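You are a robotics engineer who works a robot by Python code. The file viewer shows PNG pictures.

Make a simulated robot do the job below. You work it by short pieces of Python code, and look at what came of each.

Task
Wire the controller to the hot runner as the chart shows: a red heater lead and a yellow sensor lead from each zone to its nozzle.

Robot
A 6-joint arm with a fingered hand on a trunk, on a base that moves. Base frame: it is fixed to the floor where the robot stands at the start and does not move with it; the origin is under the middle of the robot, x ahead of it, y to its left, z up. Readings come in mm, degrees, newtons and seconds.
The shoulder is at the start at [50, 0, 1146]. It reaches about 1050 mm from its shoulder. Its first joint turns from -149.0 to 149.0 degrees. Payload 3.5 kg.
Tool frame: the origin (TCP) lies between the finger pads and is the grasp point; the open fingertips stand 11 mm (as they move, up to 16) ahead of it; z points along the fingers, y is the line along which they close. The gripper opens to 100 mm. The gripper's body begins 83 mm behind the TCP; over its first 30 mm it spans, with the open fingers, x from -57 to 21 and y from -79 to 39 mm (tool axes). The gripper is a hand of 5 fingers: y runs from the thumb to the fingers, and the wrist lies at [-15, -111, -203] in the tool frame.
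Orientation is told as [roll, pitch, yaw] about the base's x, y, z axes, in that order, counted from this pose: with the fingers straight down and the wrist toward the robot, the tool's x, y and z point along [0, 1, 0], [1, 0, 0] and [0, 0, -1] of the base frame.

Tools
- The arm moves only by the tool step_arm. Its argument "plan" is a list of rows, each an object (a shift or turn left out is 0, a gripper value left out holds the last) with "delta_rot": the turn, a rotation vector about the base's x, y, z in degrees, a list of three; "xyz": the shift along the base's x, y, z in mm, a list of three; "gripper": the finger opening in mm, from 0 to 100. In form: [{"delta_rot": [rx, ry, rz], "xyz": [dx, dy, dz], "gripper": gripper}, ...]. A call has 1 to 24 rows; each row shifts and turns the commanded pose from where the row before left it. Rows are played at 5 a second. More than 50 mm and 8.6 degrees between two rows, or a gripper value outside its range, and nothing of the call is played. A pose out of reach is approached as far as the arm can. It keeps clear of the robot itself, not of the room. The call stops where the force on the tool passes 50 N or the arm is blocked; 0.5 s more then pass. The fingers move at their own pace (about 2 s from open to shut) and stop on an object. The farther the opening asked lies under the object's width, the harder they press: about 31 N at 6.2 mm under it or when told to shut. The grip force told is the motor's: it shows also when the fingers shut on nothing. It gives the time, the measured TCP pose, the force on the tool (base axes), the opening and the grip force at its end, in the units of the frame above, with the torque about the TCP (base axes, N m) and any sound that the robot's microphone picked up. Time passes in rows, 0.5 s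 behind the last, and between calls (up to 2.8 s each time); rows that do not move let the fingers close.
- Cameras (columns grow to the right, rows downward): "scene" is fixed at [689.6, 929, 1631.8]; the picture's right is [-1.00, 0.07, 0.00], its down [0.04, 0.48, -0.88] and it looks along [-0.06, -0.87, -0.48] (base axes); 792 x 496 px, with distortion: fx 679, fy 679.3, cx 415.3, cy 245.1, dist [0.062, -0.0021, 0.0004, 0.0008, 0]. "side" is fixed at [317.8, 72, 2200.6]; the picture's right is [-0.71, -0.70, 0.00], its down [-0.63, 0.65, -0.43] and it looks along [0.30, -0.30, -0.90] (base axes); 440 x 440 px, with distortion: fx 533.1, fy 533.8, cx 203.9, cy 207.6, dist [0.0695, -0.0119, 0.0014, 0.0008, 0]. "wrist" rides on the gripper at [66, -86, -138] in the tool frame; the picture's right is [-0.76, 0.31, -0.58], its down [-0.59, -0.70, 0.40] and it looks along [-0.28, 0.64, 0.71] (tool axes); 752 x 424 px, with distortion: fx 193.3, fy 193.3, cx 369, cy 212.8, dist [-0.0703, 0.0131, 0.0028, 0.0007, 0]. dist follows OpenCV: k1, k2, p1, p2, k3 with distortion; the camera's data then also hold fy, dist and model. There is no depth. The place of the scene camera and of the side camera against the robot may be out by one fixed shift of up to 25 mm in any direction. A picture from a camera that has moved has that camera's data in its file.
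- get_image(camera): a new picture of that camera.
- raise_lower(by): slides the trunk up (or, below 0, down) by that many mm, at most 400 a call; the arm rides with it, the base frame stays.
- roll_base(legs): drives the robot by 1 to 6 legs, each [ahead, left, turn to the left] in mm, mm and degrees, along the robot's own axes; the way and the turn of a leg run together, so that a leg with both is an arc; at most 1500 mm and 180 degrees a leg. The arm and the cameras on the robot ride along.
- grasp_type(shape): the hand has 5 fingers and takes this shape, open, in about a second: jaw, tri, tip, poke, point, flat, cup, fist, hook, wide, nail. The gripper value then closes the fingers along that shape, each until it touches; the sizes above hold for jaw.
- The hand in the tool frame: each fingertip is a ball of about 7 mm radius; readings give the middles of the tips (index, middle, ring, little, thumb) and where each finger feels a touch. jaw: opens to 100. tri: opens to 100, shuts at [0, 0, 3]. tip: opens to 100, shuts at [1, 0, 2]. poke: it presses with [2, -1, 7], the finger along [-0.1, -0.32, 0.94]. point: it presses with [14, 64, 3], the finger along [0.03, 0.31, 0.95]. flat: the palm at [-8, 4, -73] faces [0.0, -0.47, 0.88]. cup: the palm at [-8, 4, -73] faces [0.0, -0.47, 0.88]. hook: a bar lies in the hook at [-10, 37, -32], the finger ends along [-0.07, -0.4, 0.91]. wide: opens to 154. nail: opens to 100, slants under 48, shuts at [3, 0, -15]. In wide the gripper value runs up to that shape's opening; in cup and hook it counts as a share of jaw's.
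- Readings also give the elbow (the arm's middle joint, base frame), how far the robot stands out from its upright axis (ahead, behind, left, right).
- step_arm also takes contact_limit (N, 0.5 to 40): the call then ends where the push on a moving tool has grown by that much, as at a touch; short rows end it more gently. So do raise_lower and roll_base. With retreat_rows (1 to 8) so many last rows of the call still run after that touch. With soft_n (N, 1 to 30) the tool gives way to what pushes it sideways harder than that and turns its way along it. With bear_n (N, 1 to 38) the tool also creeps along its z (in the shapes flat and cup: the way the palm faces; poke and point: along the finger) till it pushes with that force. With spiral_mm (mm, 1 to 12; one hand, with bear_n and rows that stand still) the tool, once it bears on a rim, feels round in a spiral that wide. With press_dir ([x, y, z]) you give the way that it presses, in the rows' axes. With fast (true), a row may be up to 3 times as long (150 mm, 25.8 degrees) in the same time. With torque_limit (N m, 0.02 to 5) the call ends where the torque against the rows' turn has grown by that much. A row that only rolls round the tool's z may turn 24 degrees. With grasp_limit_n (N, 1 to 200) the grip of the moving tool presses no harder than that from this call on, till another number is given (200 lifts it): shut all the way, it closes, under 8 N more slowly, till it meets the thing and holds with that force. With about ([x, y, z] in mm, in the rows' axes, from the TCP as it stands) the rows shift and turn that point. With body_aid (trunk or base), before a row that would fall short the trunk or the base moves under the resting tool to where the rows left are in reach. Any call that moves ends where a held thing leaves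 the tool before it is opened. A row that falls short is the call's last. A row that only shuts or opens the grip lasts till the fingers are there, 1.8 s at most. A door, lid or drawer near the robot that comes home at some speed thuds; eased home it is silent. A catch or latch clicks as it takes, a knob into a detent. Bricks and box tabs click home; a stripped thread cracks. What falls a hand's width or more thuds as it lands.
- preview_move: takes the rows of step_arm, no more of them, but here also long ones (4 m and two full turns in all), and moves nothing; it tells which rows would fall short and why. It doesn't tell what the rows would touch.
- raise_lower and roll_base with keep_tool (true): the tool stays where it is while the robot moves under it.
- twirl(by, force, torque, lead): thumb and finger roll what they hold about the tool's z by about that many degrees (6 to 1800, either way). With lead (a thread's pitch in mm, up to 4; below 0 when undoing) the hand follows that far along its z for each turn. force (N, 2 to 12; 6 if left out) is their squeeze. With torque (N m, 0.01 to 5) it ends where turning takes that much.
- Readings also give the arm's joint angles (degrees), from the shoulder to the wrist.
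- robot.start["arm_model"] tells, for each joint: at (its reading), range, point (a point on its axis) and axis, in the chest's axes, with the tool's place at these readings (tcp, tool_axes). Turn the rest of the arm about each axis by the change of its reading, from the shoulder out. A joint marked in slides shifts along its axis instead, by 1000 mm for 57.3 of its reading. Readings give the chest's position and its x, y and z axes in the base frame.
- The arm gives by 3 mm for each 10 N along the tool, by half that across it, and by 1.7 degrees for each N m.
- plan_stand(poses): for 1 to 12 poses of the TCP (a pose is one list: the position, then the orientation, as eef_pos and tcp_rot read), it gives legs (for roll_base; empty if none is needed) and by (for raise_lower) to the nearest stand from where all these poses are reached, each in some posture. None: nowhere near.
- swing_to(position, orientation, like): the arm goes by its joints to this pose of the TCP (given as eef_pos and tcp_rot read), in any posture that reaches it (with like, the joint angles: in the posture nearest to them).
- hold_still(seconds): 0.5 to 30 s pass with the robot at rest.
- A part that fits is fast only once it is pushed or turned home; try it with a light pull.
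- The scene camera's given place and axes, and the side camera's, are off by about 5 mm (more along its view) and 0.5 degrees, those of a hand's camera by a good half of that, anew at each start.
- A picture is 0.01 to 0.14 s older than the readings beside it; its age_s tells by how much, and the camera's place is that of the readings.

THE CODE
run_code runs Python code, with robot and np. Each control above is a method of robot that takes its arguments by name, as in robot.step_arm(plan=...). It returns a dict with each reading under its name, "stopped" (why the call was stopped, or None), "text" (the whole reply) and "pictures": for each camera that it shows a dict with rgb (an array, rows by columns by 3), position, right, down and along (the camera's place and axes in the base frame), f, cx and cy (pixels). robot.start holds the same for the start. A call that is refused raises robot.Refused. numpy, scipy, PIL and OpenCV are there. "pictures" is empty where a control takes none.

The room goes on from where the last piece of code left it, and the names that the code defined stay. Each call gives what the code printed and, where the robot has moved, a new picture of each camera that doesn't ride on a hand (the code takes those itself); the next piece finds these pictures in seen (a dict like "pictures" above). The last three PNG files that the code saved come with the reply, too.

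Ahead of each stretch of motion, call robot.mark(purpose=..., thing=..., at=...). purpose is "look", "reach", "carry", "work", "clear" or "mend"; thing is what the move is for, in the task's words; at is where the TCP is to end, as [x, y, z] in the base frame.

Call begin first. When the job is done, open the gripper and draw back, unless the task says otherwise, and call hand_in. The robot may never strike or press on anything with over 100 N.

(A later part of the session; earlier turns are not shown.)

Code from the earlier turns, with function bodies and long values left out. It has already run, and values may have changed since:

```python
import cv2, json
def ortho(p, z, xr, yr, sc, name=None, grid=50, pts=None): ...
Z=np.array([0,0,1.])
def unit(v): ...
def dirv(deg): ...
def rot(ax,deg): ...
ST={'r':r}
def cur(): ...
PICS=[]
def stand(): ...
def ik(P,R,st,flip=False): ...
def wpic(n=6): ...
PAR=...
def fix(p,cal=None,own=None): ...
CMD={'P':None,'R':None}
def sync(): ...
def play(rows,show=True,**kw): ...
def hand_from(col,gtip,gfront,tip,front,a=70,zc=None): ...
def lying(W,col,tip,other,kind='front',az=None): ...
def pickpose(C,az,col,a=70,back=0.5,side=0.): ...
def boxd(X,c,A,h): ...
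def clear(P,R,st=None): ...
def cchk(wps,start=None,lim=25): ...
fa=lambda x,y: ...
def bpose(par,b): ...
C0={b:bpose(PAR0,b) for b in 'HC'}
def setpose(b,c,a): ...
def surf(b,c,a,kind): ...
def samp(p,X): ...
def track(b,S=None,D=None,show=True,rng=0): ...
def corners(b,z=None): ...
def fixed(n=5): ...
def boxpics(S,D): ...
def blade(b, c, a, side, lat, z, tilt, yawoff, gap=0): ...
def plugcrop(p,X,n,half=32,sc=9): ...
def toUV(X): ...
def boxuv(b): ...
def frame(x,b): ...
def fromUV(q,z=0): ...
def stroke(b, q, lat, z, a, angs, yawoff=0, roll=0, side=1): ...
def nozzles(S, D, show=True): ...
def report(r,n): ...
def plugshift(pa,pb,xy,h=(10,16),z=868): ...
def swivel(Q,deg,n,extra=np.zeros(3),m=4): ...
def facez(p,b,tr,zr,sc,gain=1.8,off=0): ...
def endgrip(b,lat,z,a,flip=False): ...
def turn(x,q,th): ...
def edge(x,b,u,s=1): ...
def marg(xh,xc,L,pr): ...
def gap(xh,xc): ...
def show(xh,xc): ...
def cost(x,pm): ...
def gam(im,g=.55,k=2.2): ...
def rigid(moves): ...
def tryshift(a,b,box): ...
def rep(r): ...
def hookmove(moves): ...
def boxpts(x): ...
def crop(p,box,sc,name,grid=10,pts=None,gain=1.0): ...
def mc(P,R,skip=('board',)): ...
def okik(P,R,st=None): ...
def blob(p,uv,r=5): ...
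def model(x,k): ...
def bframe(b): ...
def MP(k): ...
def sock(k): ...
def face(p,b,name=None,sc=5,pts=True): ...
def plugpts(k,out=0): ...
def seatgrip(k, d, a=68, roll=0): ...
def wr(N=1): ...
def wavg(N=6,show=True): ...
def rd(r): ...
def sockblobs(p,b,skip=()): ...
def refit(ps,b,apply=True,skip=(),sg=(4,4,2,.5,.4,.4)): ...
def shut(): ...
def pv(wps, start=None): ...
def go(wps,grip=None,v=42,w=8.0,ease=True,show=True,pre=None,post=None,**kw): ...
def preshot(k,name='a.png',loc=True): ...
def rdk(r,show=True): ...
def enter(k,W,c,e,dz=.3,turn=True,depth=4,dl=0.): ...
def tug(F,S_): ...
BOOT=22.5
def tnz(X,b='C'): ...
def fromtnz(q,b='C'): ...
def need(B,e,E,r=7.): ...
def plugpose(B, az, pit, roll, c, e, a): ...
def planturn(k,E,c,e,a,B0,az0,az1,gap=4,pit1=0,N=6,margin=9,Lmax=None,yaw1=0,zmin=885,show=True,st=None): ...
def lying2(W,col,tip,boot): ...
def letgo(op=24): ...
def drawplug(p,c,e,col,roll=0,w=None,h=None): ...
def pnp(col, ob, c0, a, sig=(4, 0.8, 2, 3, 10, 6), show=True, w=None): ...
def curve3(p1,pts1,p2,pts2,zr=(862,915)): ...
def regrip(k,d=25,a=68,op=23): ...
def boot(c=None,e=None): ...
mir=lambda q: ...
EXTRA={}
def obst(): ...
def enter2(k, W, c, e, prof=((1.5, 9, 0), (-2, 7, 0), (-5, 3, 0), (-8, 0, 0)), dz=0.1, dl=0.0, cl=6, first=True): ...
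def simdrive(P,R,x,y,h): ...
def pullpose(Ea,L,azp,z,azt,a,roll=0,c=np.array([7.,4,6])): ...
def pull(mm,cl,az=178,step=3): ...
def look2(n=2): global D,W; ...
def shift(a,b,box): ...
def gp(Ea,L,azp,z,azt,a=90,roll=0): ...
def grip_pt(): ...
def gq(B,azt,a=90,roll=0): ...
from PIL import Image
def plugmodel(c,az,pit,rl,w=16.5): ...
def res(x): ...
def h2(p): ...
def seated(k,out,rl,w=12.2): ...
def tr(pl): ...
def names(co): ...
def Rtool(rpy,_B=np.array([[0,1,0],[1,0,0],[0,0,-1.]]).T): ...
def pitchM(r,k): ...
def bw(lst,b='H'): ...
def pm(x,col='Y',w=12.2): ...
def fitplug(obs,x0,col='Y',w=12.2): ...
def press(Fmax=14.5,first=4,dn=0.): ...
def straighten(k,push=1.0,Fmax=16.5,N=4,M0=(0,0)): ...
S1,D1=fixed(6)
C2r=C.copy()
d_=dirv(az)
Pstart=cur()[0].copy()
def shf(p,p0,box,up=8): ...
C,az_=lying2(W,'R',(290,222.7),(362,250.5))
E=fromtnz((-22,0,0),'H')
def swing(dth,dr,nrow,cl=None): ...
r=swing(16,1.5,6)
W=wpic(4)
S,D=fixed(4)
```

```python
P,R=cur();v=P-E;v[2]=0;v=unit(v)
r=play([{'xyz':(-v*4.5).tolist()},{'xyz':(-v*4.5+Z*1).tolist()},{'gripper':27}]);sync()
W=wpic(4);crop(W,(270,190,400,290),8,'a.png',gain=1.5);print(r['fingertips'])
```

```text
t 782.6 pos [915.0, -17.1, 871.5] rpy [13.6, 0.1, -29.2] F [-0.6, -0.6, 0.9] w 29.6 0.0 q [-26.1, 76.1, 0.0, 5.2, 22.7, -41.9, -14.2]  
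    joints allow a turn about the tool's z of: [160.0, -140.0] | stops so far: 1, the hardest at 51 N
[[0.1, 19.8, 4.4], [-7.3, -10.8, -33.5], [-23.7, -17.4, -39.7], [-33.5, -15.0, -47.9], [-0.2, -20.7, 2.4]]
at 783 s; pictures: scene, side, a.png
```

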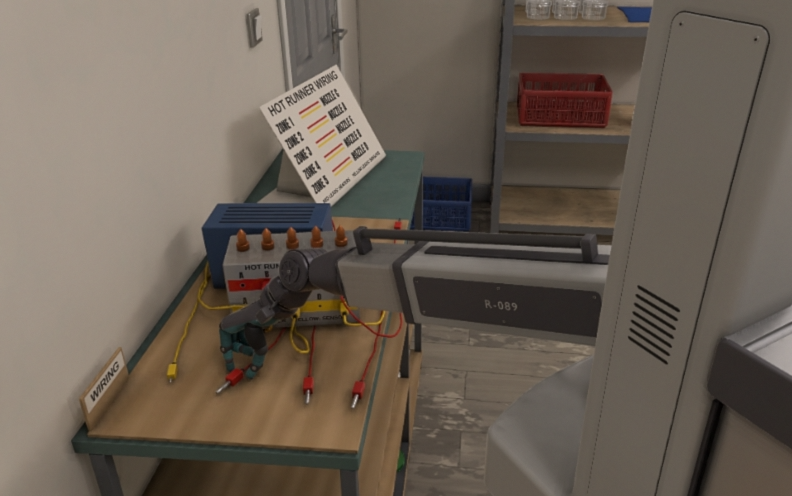

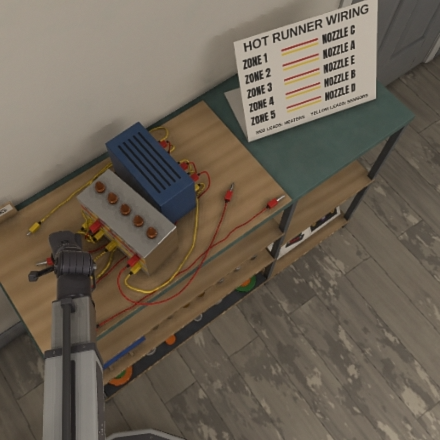

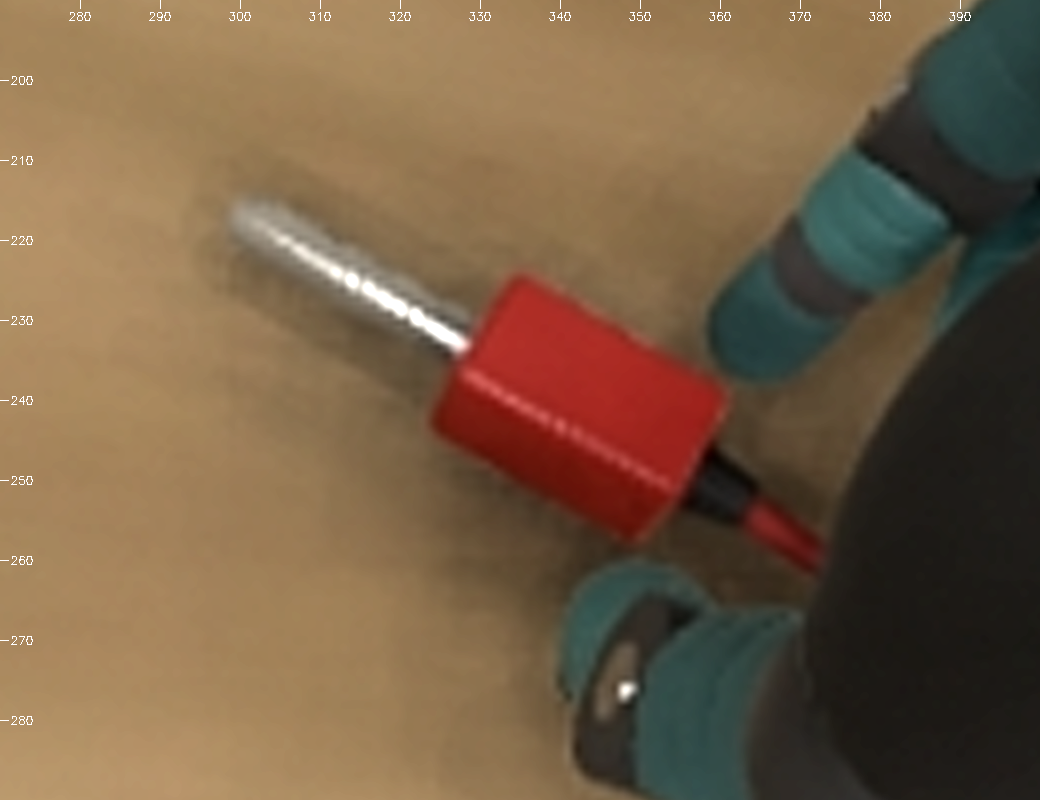

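```python
import inspect
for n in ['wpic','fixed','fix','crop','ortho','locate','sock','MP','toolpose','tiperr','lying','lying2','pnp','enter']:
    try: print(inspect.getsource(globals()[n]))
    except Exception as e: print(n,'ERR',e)
print(EXTRA)
W=wpic()
Image.fromarray(cv2.resize(np.clip(W['rgb']*1.3,0,255).astype(np.uint8),None,fx=2,fy=2,interpolation=cv2.INTER_CUBIC)).save('w.png')
crop(W,(270,185,400,285),9,'a.png',gain=1.4)
```

```text
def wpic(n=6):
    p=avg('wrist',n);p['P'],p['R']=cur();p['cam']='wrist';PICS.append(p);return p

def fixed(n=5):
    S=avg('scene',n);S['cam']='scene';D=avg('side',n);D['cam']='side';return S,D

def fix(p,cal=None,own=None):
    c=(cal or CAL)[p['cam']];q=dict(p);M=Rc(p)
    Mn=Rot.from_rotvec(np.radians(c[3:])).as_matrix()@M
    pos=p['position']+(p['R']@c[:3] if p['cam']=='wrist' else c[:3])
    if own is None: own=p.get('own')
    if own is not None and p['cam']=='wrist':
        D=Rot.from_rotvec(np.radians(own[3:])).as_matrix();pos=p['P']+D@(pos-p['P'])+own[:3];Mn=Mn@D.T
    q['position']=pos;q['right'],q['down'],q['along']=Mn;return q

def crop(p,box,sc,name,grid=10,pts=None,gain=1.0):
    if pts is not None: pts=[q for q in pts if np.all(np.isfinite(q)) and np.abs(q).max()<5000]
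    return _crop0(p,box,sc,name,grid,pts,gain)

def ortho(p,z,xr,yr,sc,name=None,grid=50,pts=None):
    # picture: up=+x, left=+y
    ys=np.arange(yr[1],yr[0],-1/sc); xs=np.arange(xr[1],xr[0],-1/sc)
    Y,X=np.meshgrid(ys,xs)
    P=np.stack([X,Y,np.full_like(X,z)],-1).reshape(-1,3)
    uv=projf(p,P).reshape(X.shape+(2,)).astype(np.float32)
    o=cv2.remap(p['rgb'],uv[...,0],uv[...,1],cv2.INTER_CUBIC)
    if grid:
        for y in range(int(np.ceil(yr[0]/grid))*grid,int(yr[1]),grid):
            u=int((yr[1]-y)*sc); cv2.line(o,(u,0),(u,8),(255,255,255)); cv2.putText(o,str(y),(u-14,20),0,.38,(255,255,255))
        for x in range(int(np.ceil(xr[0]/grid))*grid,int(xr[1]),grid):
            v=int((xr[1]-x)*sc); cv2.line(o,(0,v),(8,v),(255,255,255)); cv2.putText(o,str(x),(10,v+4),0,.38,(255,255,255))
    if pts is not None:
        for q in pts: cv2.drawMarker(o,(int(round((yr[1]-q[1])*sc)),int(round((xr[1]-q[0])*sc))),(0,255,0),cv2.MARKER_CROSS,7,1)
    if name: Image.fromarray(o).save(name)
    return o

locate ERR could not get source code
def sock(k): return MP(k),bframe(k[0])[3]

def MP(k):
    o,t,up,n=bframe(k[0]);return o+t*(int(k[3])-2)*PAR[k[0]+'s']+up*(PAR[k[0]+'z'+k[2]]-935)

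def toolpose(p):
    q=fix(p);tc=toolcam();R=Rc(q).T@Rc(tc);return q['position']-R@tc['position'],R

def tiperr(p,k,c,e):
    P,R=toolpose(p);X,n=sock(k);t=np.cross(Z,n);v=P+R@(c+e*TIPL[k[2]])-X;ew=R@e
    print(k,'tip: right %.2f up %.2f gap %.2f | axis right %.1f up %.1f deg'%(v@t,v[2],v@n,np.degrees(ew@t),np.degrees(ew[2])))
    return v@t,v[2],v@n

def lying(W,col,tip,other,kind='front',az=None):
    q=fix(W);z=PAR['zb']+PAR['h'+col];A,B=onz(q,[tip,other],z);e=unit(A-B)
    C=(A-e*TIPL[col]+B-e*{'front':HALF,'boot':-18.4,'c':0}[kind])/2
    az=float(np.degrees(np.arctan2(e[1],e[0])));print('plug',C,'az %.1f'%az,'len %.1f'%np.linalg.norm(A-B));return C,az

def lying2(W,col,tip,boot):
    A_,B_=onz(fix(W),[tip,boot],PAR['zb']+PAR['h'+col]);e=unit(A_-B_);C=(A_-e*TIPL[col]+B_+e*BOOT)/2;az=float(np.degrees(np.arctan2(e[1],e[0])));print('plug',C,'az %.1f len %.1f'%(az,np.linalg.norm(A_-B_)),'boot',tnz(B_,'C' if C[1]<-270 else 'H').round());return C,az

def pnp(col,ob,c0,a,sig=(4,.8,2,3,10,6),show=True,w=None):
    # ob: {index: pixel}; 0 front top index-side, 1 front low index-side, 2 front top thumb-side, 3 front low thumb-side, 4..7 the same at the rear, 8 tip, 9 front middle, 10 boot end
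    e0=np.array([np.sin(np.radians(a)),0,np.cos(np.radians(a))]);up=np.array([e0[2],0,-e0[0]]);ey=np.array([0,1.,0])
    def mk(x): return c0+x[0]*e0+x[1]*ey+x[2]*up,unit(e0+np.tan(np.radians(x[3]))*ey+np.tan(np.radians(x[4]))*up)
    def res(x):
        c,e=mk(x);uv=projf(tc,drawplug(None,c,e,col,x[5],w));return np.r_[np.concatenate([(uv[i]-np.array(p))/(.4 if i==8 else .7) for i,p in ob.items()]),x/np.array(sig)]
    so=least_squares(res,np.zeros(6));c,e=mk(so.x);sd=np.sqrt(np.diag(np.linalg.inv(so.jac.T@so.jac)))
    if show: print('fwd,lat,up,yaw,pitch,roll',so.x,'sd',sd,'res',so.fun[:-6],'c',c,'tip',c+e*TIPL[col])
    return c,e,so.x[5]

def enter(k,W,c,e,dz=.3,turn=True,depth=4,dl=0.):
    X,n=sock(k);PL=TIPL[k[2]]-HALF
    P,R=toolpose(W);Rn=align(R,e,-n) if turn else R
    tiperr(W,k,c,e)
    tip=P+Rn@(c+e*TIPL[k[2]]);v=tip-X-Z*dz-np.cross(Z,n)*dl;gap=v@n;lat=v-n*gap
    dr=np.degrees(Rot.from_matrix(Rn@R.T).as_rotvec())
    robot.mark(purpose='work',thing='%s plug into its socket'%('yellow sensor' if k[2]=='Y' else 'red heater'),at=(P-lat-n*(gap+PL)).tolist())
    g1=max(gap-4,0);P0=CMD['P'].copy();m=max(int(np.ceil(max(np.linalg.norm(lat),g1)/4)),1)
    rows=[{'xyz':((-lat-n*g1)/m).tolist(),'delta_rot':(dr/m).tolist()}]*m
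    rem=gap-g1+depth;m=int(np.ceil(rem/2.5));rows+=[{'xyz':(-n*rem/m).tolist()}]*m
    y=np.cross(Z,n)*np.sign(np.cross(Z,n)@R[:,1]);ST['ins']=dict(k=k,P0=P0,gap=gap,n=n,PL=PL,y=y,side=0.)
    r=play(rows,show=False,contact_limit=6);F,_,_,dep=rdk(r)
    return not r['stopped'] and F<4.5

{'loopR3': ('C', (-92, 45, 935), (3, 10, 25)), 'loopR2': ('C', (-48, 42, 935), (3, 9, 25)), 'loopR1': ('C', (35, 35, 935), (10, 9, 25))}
at 783 s; pictures: w.png, a.png
```

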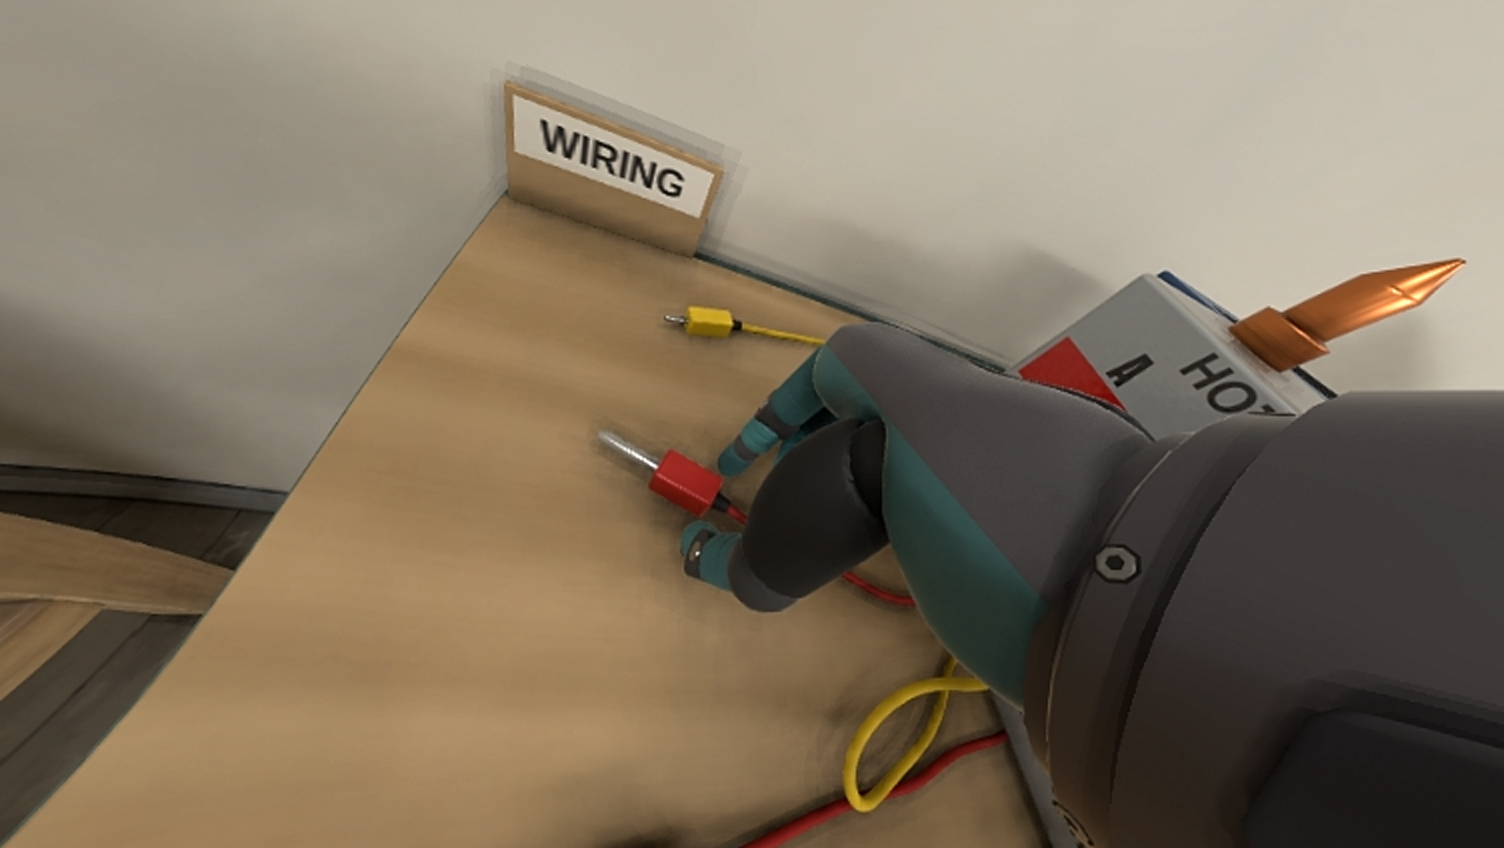

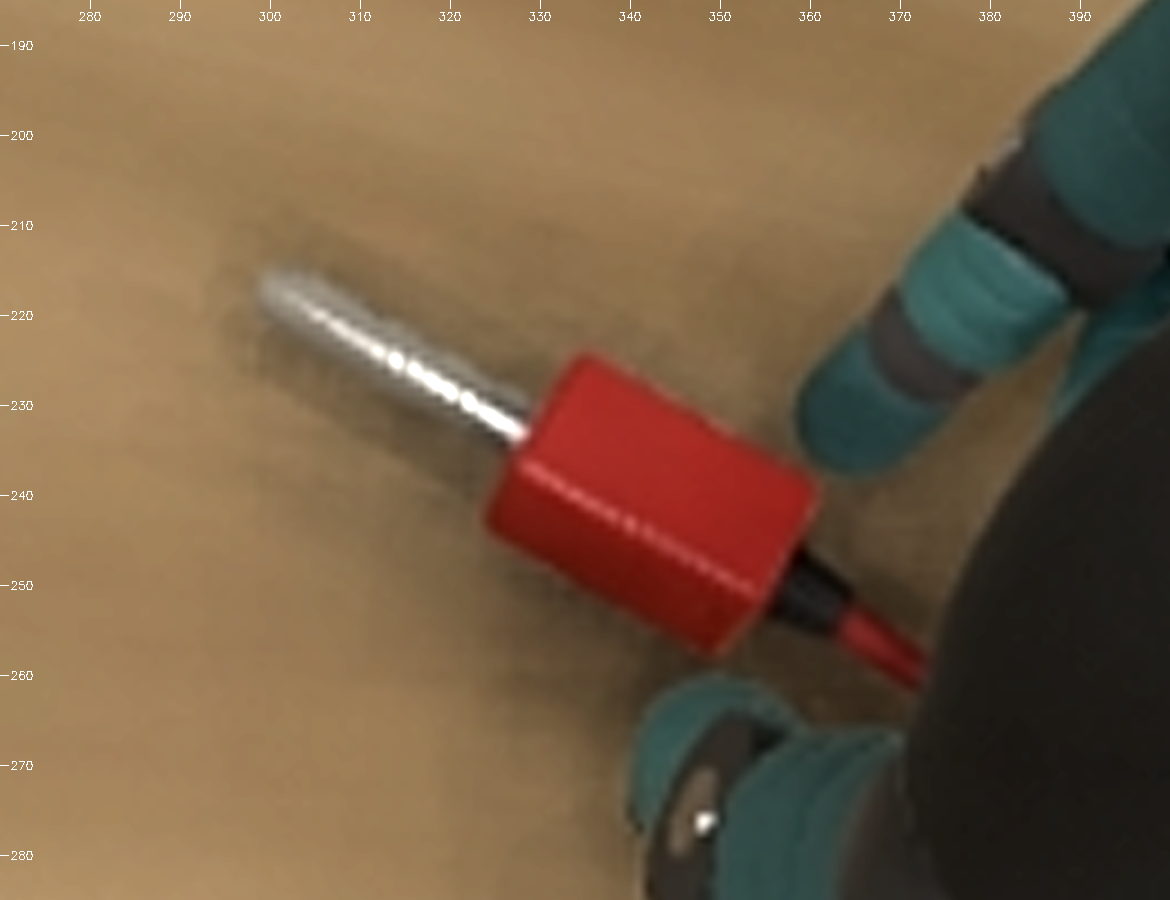

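```python
C,az=lying(W,'R',(299,216.3),(328.5,233.3)); C2,az2=lying2(W,'R',(299,216.3),(363.5,254.3))
print(cur()[0],stand())
S,D=fixed()
o=crop(S,(170,150,450,330),4.5,'a.png',gain=1.2)
ortho(fix(D),868,(600,1100),(-300,150),2.4,'b.png')
```

```text
plug [923.4  -3.5 868.5] az 58.4 len 29.9
plug [922.9  -3.2 868.5] az 57.6 len 66.5 boot [-84. 121. 868.]
[915.  -17.1 871.5] (315.6, 349.9, -61.86920791762626, 1201.8)
at 783 s; pictures: a.png, b.png
```

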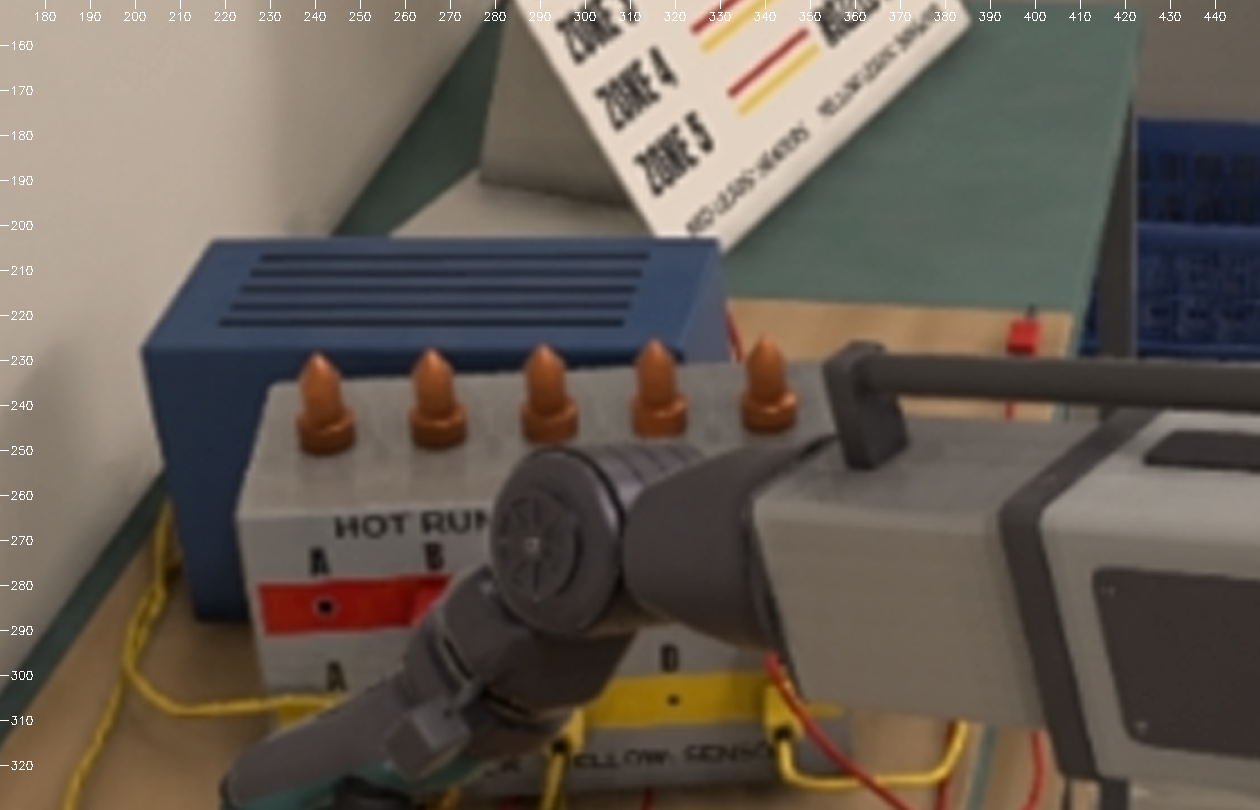

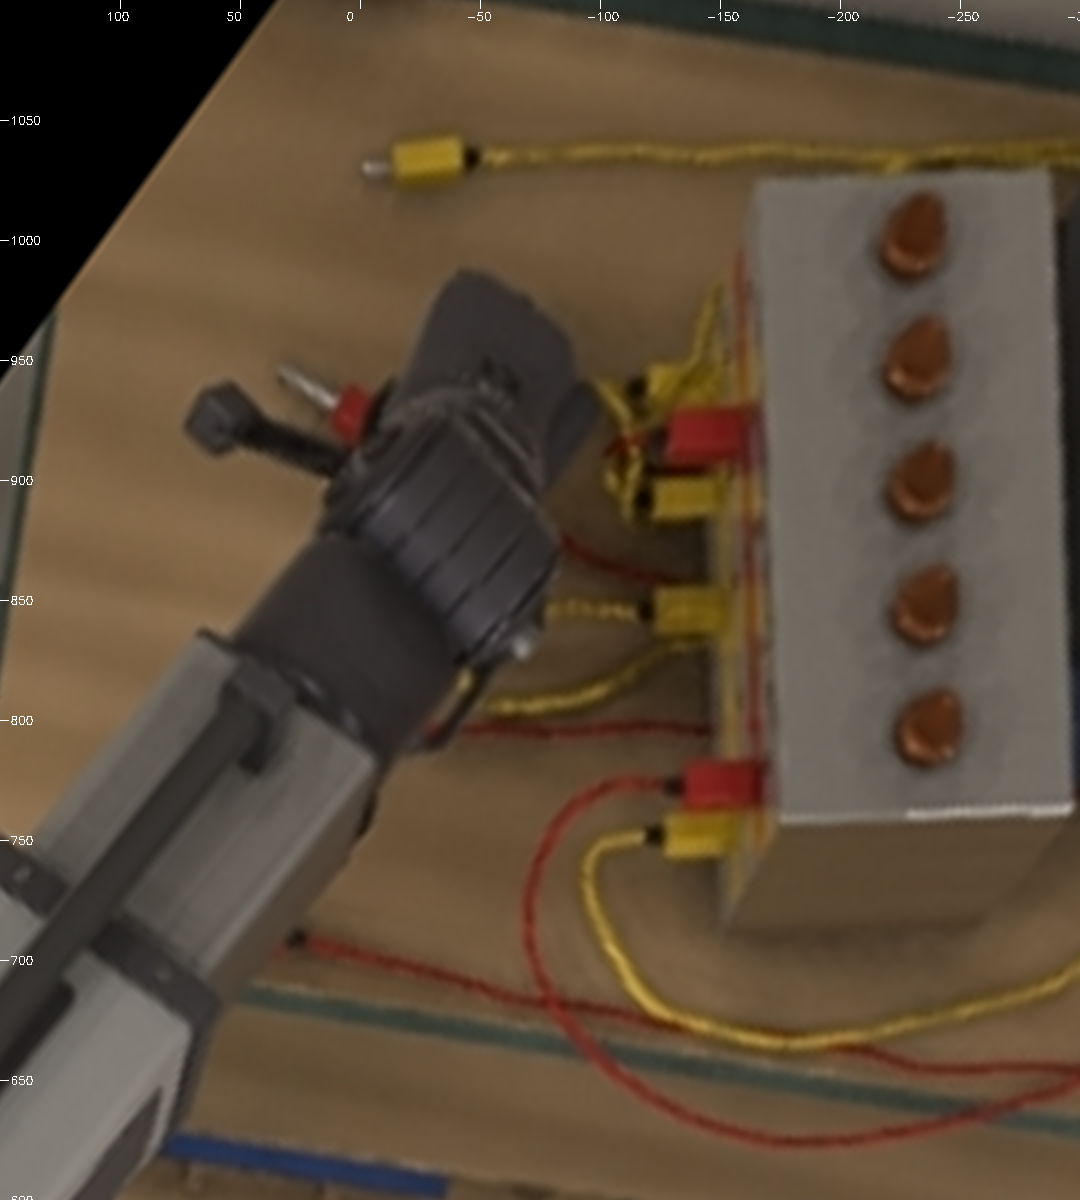

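```python
C=(C+C2)/2;az=58.0;A=78
Pk,Rk=pickpose(C,az,'R',A,back=4.5);Pk[2]=871.5
print(Pk,cur()[0]);cchk([(Pk,Rk)])
HC=Rk.T@(C-Pk);HE=Rk.T@dirv(az);print(HC,HE)
k='H_R0';E=fromtnz((-22,0,862),'H');azs=PAR['Ha']-180
B0=C-dirv(az)*BOOT;print('need now',need(B0,dirv(az),E),tnz(B0,'H'))
for az1 in (azs,):
    wp=planturn(k,E,HC,HE,A,B0+Z*8,az,az1,gap=5,pit1=21,yaw1=8,N=7,Lmax=122,zmin=880)
X,n=sock(k)
for g,p,yw in ((5,21,8),(2,20,8),(-3,17,6),(-5.5,11,4),(-10.3,1,1),(-16,0,0),(-22,0,0),(-31,0,0)):
    d=dirv(azs+yw)*np.cos(np.radians(p))+Z*np.sin(np.radians(p));B=X-d*g-d*(44+BOOT)
    P,R,_=plugpose(B,azs+yw,p,0,HC,HE,A);cl=clear(P,R);j=min(cl,key=lambda q:cl[q][0])
    print(g,p,yw,tnz(B,'H').round(),round(need(B,d,E)),j,round(cl[j][0]),cl[j][1],ik(P,R,stand()).round())
print(list(obst()))
```

```text
[920.1  -8.2 871.5] [915.  -17.1 871.5]
rows 1 ok min [-28.5  76.1 564.3  16.3 -41.7 -14. ] max [-26.4  76.2 569.4  22.3 -39.8  -6.5]
clearance {'H_Y0': (15, 'kn', 0), 'H_Y1': (21, 'kn', 0), 'H_R1': (19, 'palm', 0), 'board': (16, 'thumb', 1)}
[ 4.9 -0.   4.1] [ 1.  -0.   0.2]
need now 136.4468505453422 [-84.6 121.1 868.5]
az   58 boot [-85. 121. 876.] pit 0 roll 0 need 137 board 7 [-29.  77. 562.  16. -41.  -6.]
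az   41 boot [-77. 107. 881.] pit 1 roll -0 need 122 board 12 [-30.  77. 556.  -2. -38.  23.]
az   24 boot [-73.  98. 887.] pit 1 roll -1 need 114 H_R1 11 [-33.  78. 558. -20. -42.  52.]
az    6 boot [-72.  93. 893.] pit 3 roll -1 need 111 H_R1 15 [-36.  78. 569. -32. -50.  77.]
az  -11 boot [-72.  90. 901.] pit 5 roll -1 need 112 H_R1 16 [-38.  79. 588. -40. -60.  97.]
az  -28 boot [-73.  87. 910.] pit 8 roll -2 need 115 H_R1 14 [-40.  80. 612. -44. -71. 114.]
az  -45 boot [-76.  83. 919.] pit 12 roll -2 need 119 H_R1 9 [-41.  81. 643. -45. -82. 130.]
az  -63 boot [-79.  77. 929.] pit 17 roll -1 need 122 H_R1 9 [-41.  82. 677. -46. -92. 145.]
az  -80 boot [-82.  66. 940.] pit 21 roll 0 need 124 H 4 [ -41.   83.  716.  -44. -102.  158.]
5 21 8 [-81.  66. 938.] 122 H_R1 9 pip [ -41.   83.  716.  -44. -102.  158.]
2 20 8 [-81.  64. 940.] 123 H_R1 7 pip [ -40.   83.  718.  -44. -102.  157.]
-3 17 6 [-84.  60. 945.] 126 H_R1 6 pip [ -40.   84.  730.  -41. -104.  156.]
-5.5 11 4 [-86.  60. 952.] 132 H_R1 9 pip [ -38.   85.  745.  -37. -108.  153.]
-10.3 1 1 [-89.  56. 962.] 141 H_R1 15 pip [ -36.   87.  770.  -30. -113.  149.]
-16 0 0 [-90.  50. 963.] 140 H_R1 13 pip [ -35.   87.  777.  -29. -114.  149.]
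-22 0 0 [-90.  44. 963.] 137 H_R1 12 pip [ -34.   87.  780.  -29. -114.  149.]
-31 0 0 [-90.  35. 963.] 134 H 9 pip [ -34.   87.  784.  -29. -113.  148.]
['H', 'noz', 'H_Y4', 'H_Y2', 'H_Y0', 'H_Y1', 'H_R1', 'H_R4', 'C', 'C_Y2', 'C_Y4', 'C_Y3', 'C_Y0', 'C_Y1', 'C_R0', 'C_R1', 'C_R3', 'chart', 'wall', 'sign', 'board', 'loopR3', 'loopR2', 'loopR1']
at 783 s; pictures: none, as the robot has not moved
```

```python
print(ST['r']['trunk travel left (down, up)'])
am=robot.start['arm_model']
print(am if not isinstance(am,dict) else {k_:(v if k_!='joints' else [j['range'] for j in v]) for k_,v in am.items()})
print(len(PICS))
ims=[]
for i,p in enumerate(PICS[-12:]):
    R=p['R'];print(i-12,p['P'].round(),np.degrees(np.arctan2(R[1,0],R[0,0])).round())
    ims.append(cv2.resize(np.clip(p['rgb']*1.3,0,255).astype(np.uint8),(564,318)))
Image.fromarray(np.vstack([np.hstack(ims[i*3:i*3+3]) for i in range(4)])).save('a.png')
o=crop(S1,(170,230,380,400),6,'b.png',gain=1.3)
o=crop(S,(170,230,380,400),6,'c.png',gain=1.3)
```

```text
[-699.0, 11.0]
{'at': [-61.56, 117.21, 0.0, 14.34, -32.14, -96.3, 51.92], 'range': [[-147.0, 147.0], [38.0, 138.0], [0.0, 0.0], [0.0, 19.0], [-164.0, 164.0], [-115.0, 115.0], [-172.0, 172.0]], 'point': [[51.1, -2.0, -129.8], [51.3, -2.2, 0.2], [204.0, 279.0, 165.2], [318.5, 490.1, 289.1], [318.5, 490.1, 289.1], [361.0, 568.2, 334.9], [400.0, 568.4, 283.0]], 'axis': [[-0.0011, 0.0019, -1.0], [0.8793, -0.4762, -0.0019], [0.0, 0.0, 0.0], [0.424, 0.7811, 0.4583], [0.424, 0.7811, 0.4583], [0.6293, -0.6181, 0.4712], [0.6008, 0.0023, -0.7994]], 'slides': [False, False, False, True, False, False, False], 'tcp': [471.9, 583.8, 131.9], 'tool_axes': [[-0.0001, 1.0, 0.0029], [1.0, 0.0001, -0.0012], [-0.0012, 0.0029, -1.0]]}
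216
-12 [820. -23. 897.] 9.0
-11 [818. -22. 873.] 11.0
-10 [743. -95. 967.] -90.0
-9 [ 748. -128.  966.] -90.0
-8 [ 747. -127.  965.] -89.0
-7 [876. -16. 892.] 80.0
-6 [876. -15. 872.] 77.0
-5 [878.  -2. 874.] 77.0
-4 [880.  -2. 874.] 77.0
-3 [917. -13. 873.] 61.0
-2 [915. -17. 872.] 61.0
-1 [915. -17. 872.] 61.0
at 783 s; pictures: a.png, b.png, c.png
```

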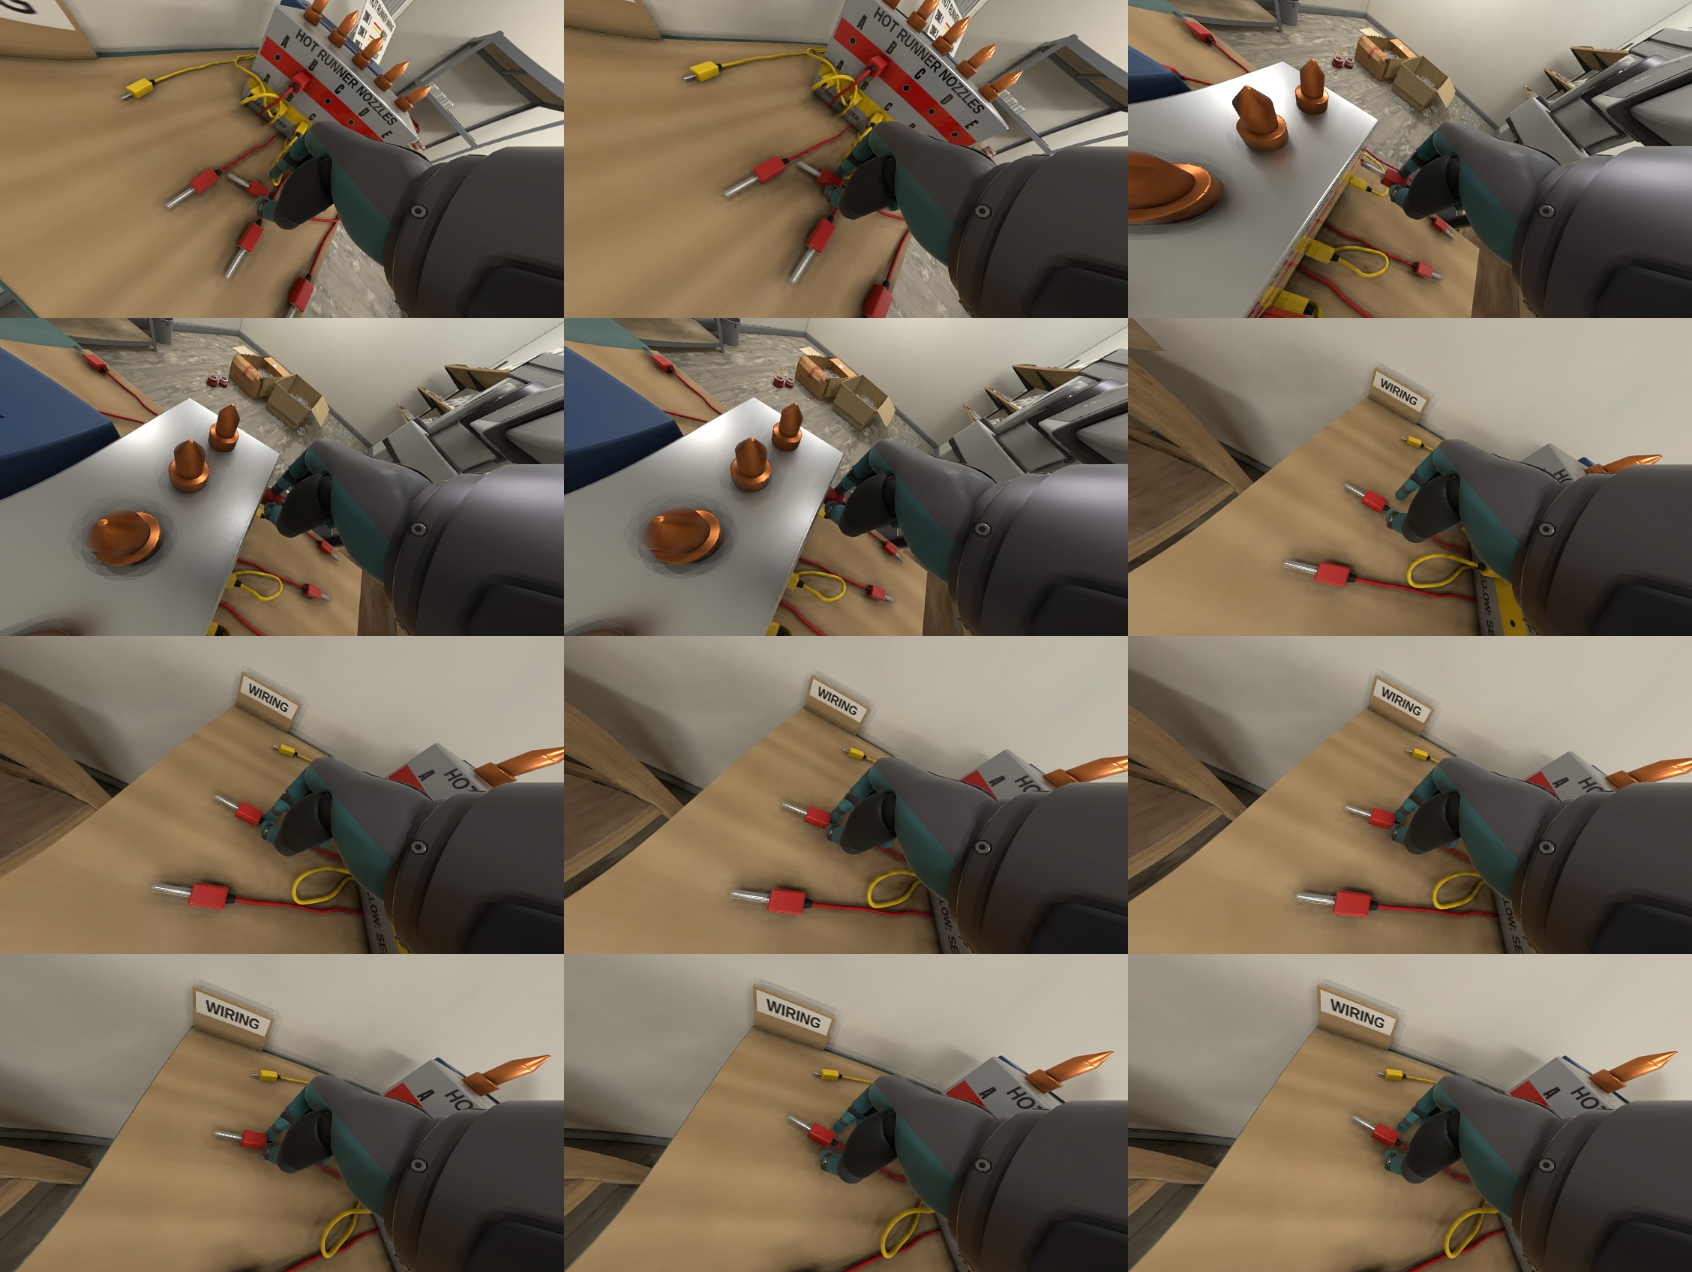

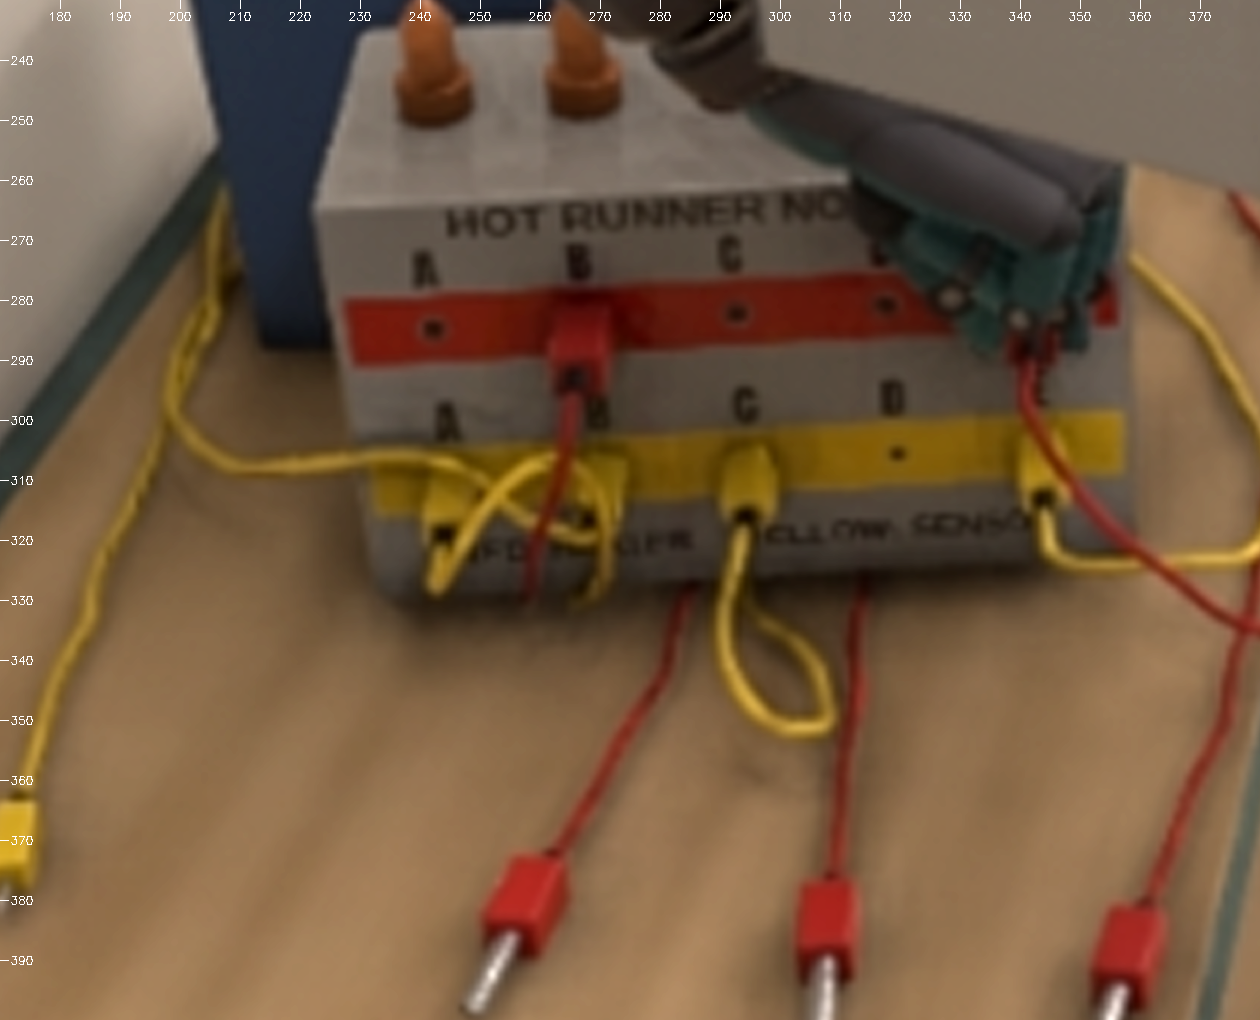

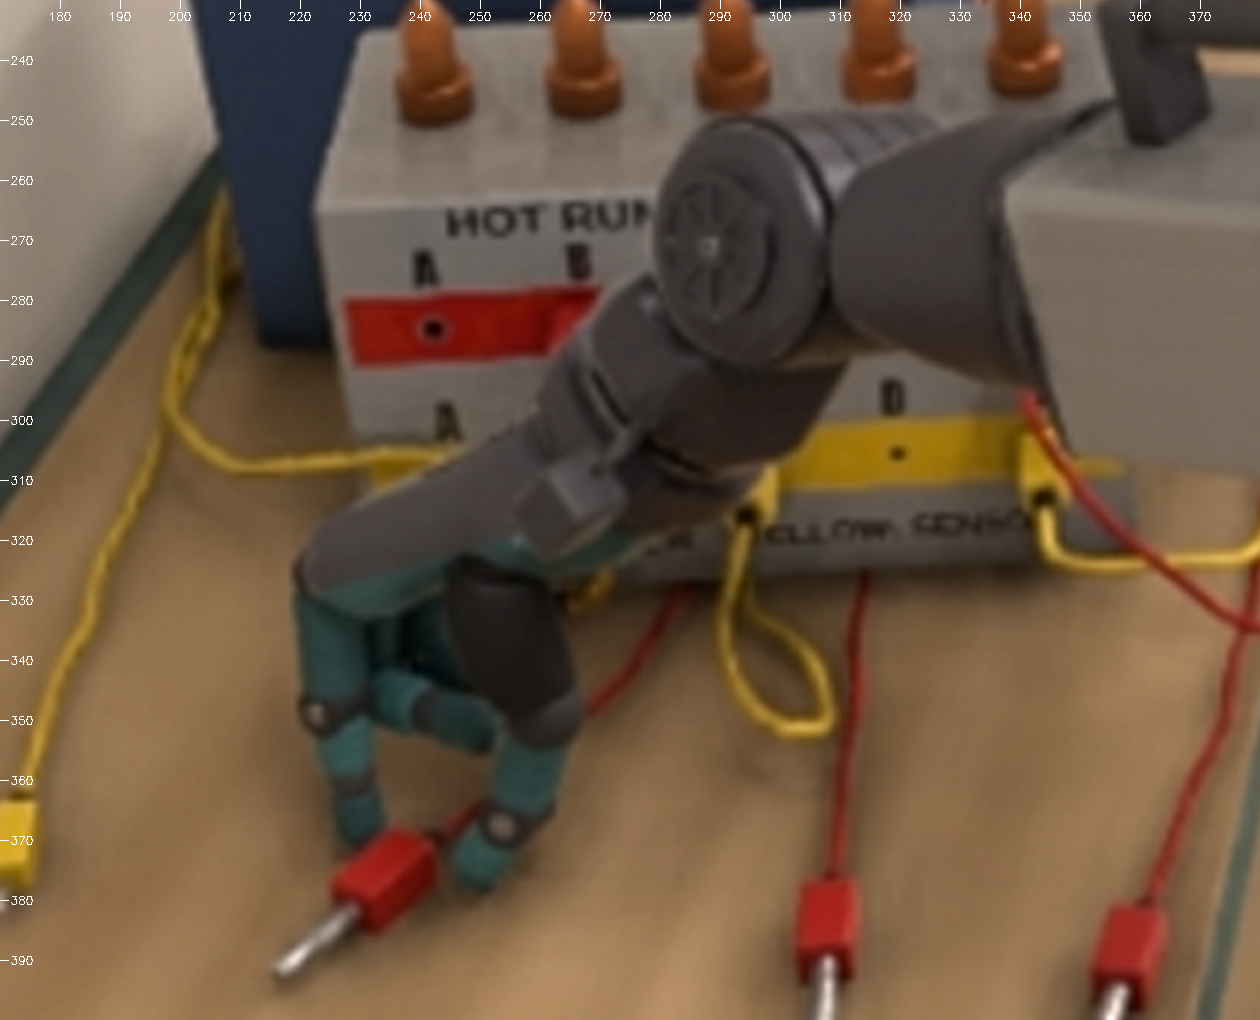

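```python
for A_ in (74,78):
  Pk,Rk=pickpose(C,az,'R',A_,back=4.5);Pk[2]=871.5;hc=Rk.T@(C-Pk);he=Rk.T@dirv(az)
  for rl in (-6,0,6):
    o=[]
    for g,p,yw in ((5,21,8),(-3,17,6),(-10.3,1,1),(-31,0,0)):
        d=dirv(azs+yw)*np.cos(np.radians(p))+Z*np.sin(np.radians(p));B=X-d*g-d*(44+BOOT)
        P,R,_=plugpose(B,azs+yw,p,rl,hc,he,A_);cl=clear(P,R);q=ik(P,R,stand())
        o.append('%s L%d j6 %d'%({j:round(cl[j][0]) for j in ('H','H_R1','H_Y0','H_Y1') if cl[j][0]<16},q[2],q[4]))
    print(A_,rl,o)
```

```text
74 -6 ["{'H_R1': 13} L732 j6 -105", "{'H_R1': 10} L745 j6 -107", '{} L782 j6 -115', "{'H': 11, 'H_R1': 15} L795 j6 -116"]
74 0 ["{'H_R1': 11} L711 j6 -100", "{'H_R1': 7} L725 j6 -103", "{'H_R1': 15} L763 j6 -111", "{'H': 11, 'H_R1': 11} L777 j6 -111"]
74 6 ["{'H_R1': 9} L690 j6 -95", "{'H_R1': 4} L704 j6 -98", "{'H_R1': 12} L745 j6 -107", "{'H': 11, 'H_R1': 7} L759 j6 -107"]
78 -6 ["{'H_R1': 11} L736 j6 -106", "{'H_R1': 9} L750 j6 -109", '{} L788 j6 -117', "{'H': 9, 'H_R1': 16} L802 j6 -117"]
78 0 ["{'H_R1': 9} L715 j6 -101", "{'H_R1': 6} L730 j6 -104", "{'H_R1': 15} L770 j6 -113", "{'H': 9, 'H_R1': 12} L784 j6 -113"]
78 6 ["{'H_R1': 7} L694 j6 -96", "{'H_R1': 2} L709 j6 -99", "{'H_R1': 11} L751 j6 -108", "{'H': 9, 'H_R1': 8} L765 j6 -109"]
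at 783 s; pictures: none, as the robot has not moved
```

```python
A=76;Pk,Rk=pickpose(C,az,'R',A,back=4.0);Pk[2]=871.5
robot.mark(purpose='reach',thing='red heater plug of zone 2',at=Pk.tolist())
go([(Pk,Rk)],v=8,ease=False)
W=shut();crop(W,(298,205,378,260),14,'a.png',gain=1.4)
```

```text
t 783.5 pos [921.7, -7.6, 871.2] rpy [14.2, -0.2, -31.6] F [-0.1, -0.7, 0.4] w 29.6 0.1 q [-27.5, 75.9, 0.0, 4.9, 20.5, -40.1, -9.4]  
    joints allow a turn about the tool's z of: [160.0, -150.0] | stops so far: 1, the hardest at 51 N
t 785.0 pos [922.1, -7.2, 871.2] rpy [14.2, -0.2, -31.6] F [-0.3, 0.6, -0.2] w 11.8 31.4 q [-27.6, 75.9, 0.0, 5.0, 20.5, -40.1, -9.4]  
    mean force: [-0.1, 0.1, 0.01] | touch: [[1.1, 11.1, 2.7], -, -, -, [0.1, -5.1, 2.0]] | joints allow a turn about the tool's z of: [160.0, -150.0] | stops so far: 1, the hardest at 51 N
[[1.1, 16.0, 3.1], [-8.6, -14.4, -38.8], [-23.7, -17.7, -46.1], [-31.3, -16.7, -55.2], [1.4, -8.9, 1.1]]
at 785 s; pictures: scene, side, a.png
```

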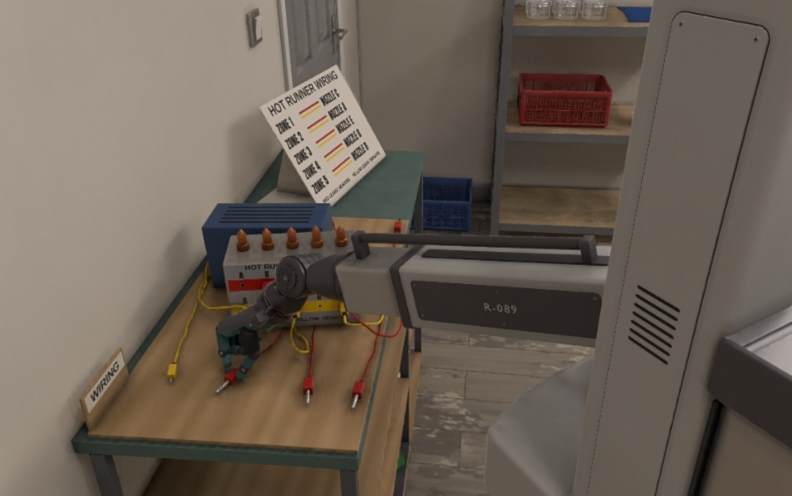

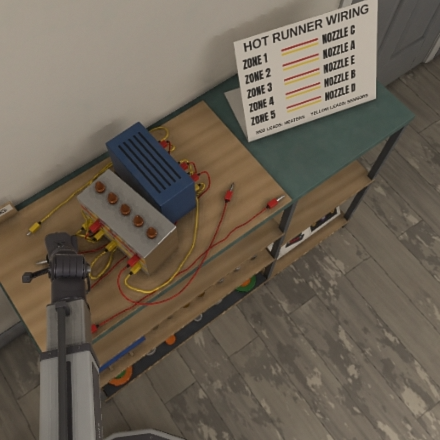

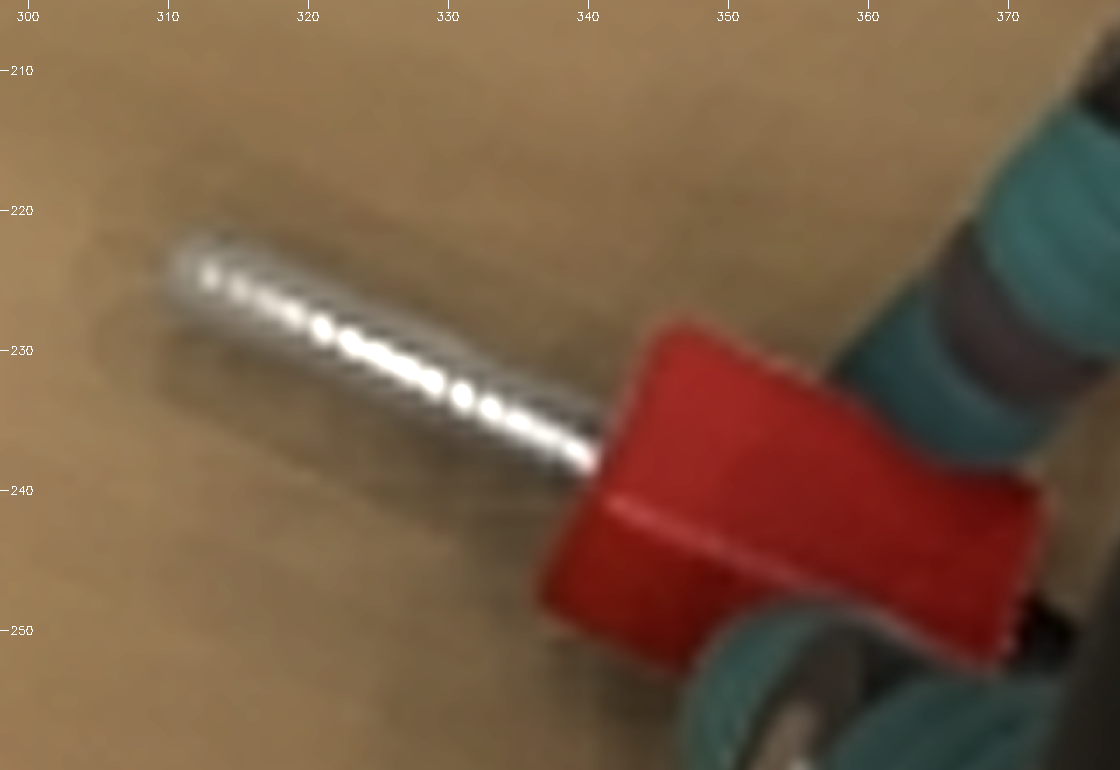

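```python
GT=(309.6,223.8);GF=(341.2,237.7)
HC,HE=hand_from('R',GT,GF,GT,GF,A);print(HC,HE,HC+HE*44)
c2,e2,rl2=pnp('R',{0:(346,227.2),2:(340.8,240.3),3:(336,248),4:(373.2,240),6:(369,253.2),8:GT},HC,A)
print(c2,e2)
print('boot',tnz(boot(),'H'),need(boot(),cur()[1]@HE,E))
```

```text
c0 [3.7 3.2 4.5] len 30.3 finger mid y 3.55
fwd,lat,up,yaw,pitch [ 0.1 -0.3  0.  -4.1 -0.3] res [ 0.4 -0.  -0.6  0. ] c [3.7 3.1 4.7] tip [46.3 -0.1 15.5]
[3.7 3.1 4.7] [ 1.  -0.1  0.2] [46.3 -0.1 15.5]
fwd,lat,up,yaw,pitch,roll [ 0.2  0.3 -1.3 -3.  -0.9  4.5] sd [0.2 0.6 1.  1.1 1.8 2.5] res [-0.1 -1.  -1.1  0.1 -1.2  1.4  0.6 -0.9  0.9  0.9  0.6 -0.3] c [3.6 3.4 6.1] tip [46.1  1.1 17.3]
[3.6 3.4 6.1] [ 1.  -0.1  0.3]
boot [-90.1 118.5 867.6] 136.8481739533231
at 785 s; pictures: none, as the robot has not moved
```

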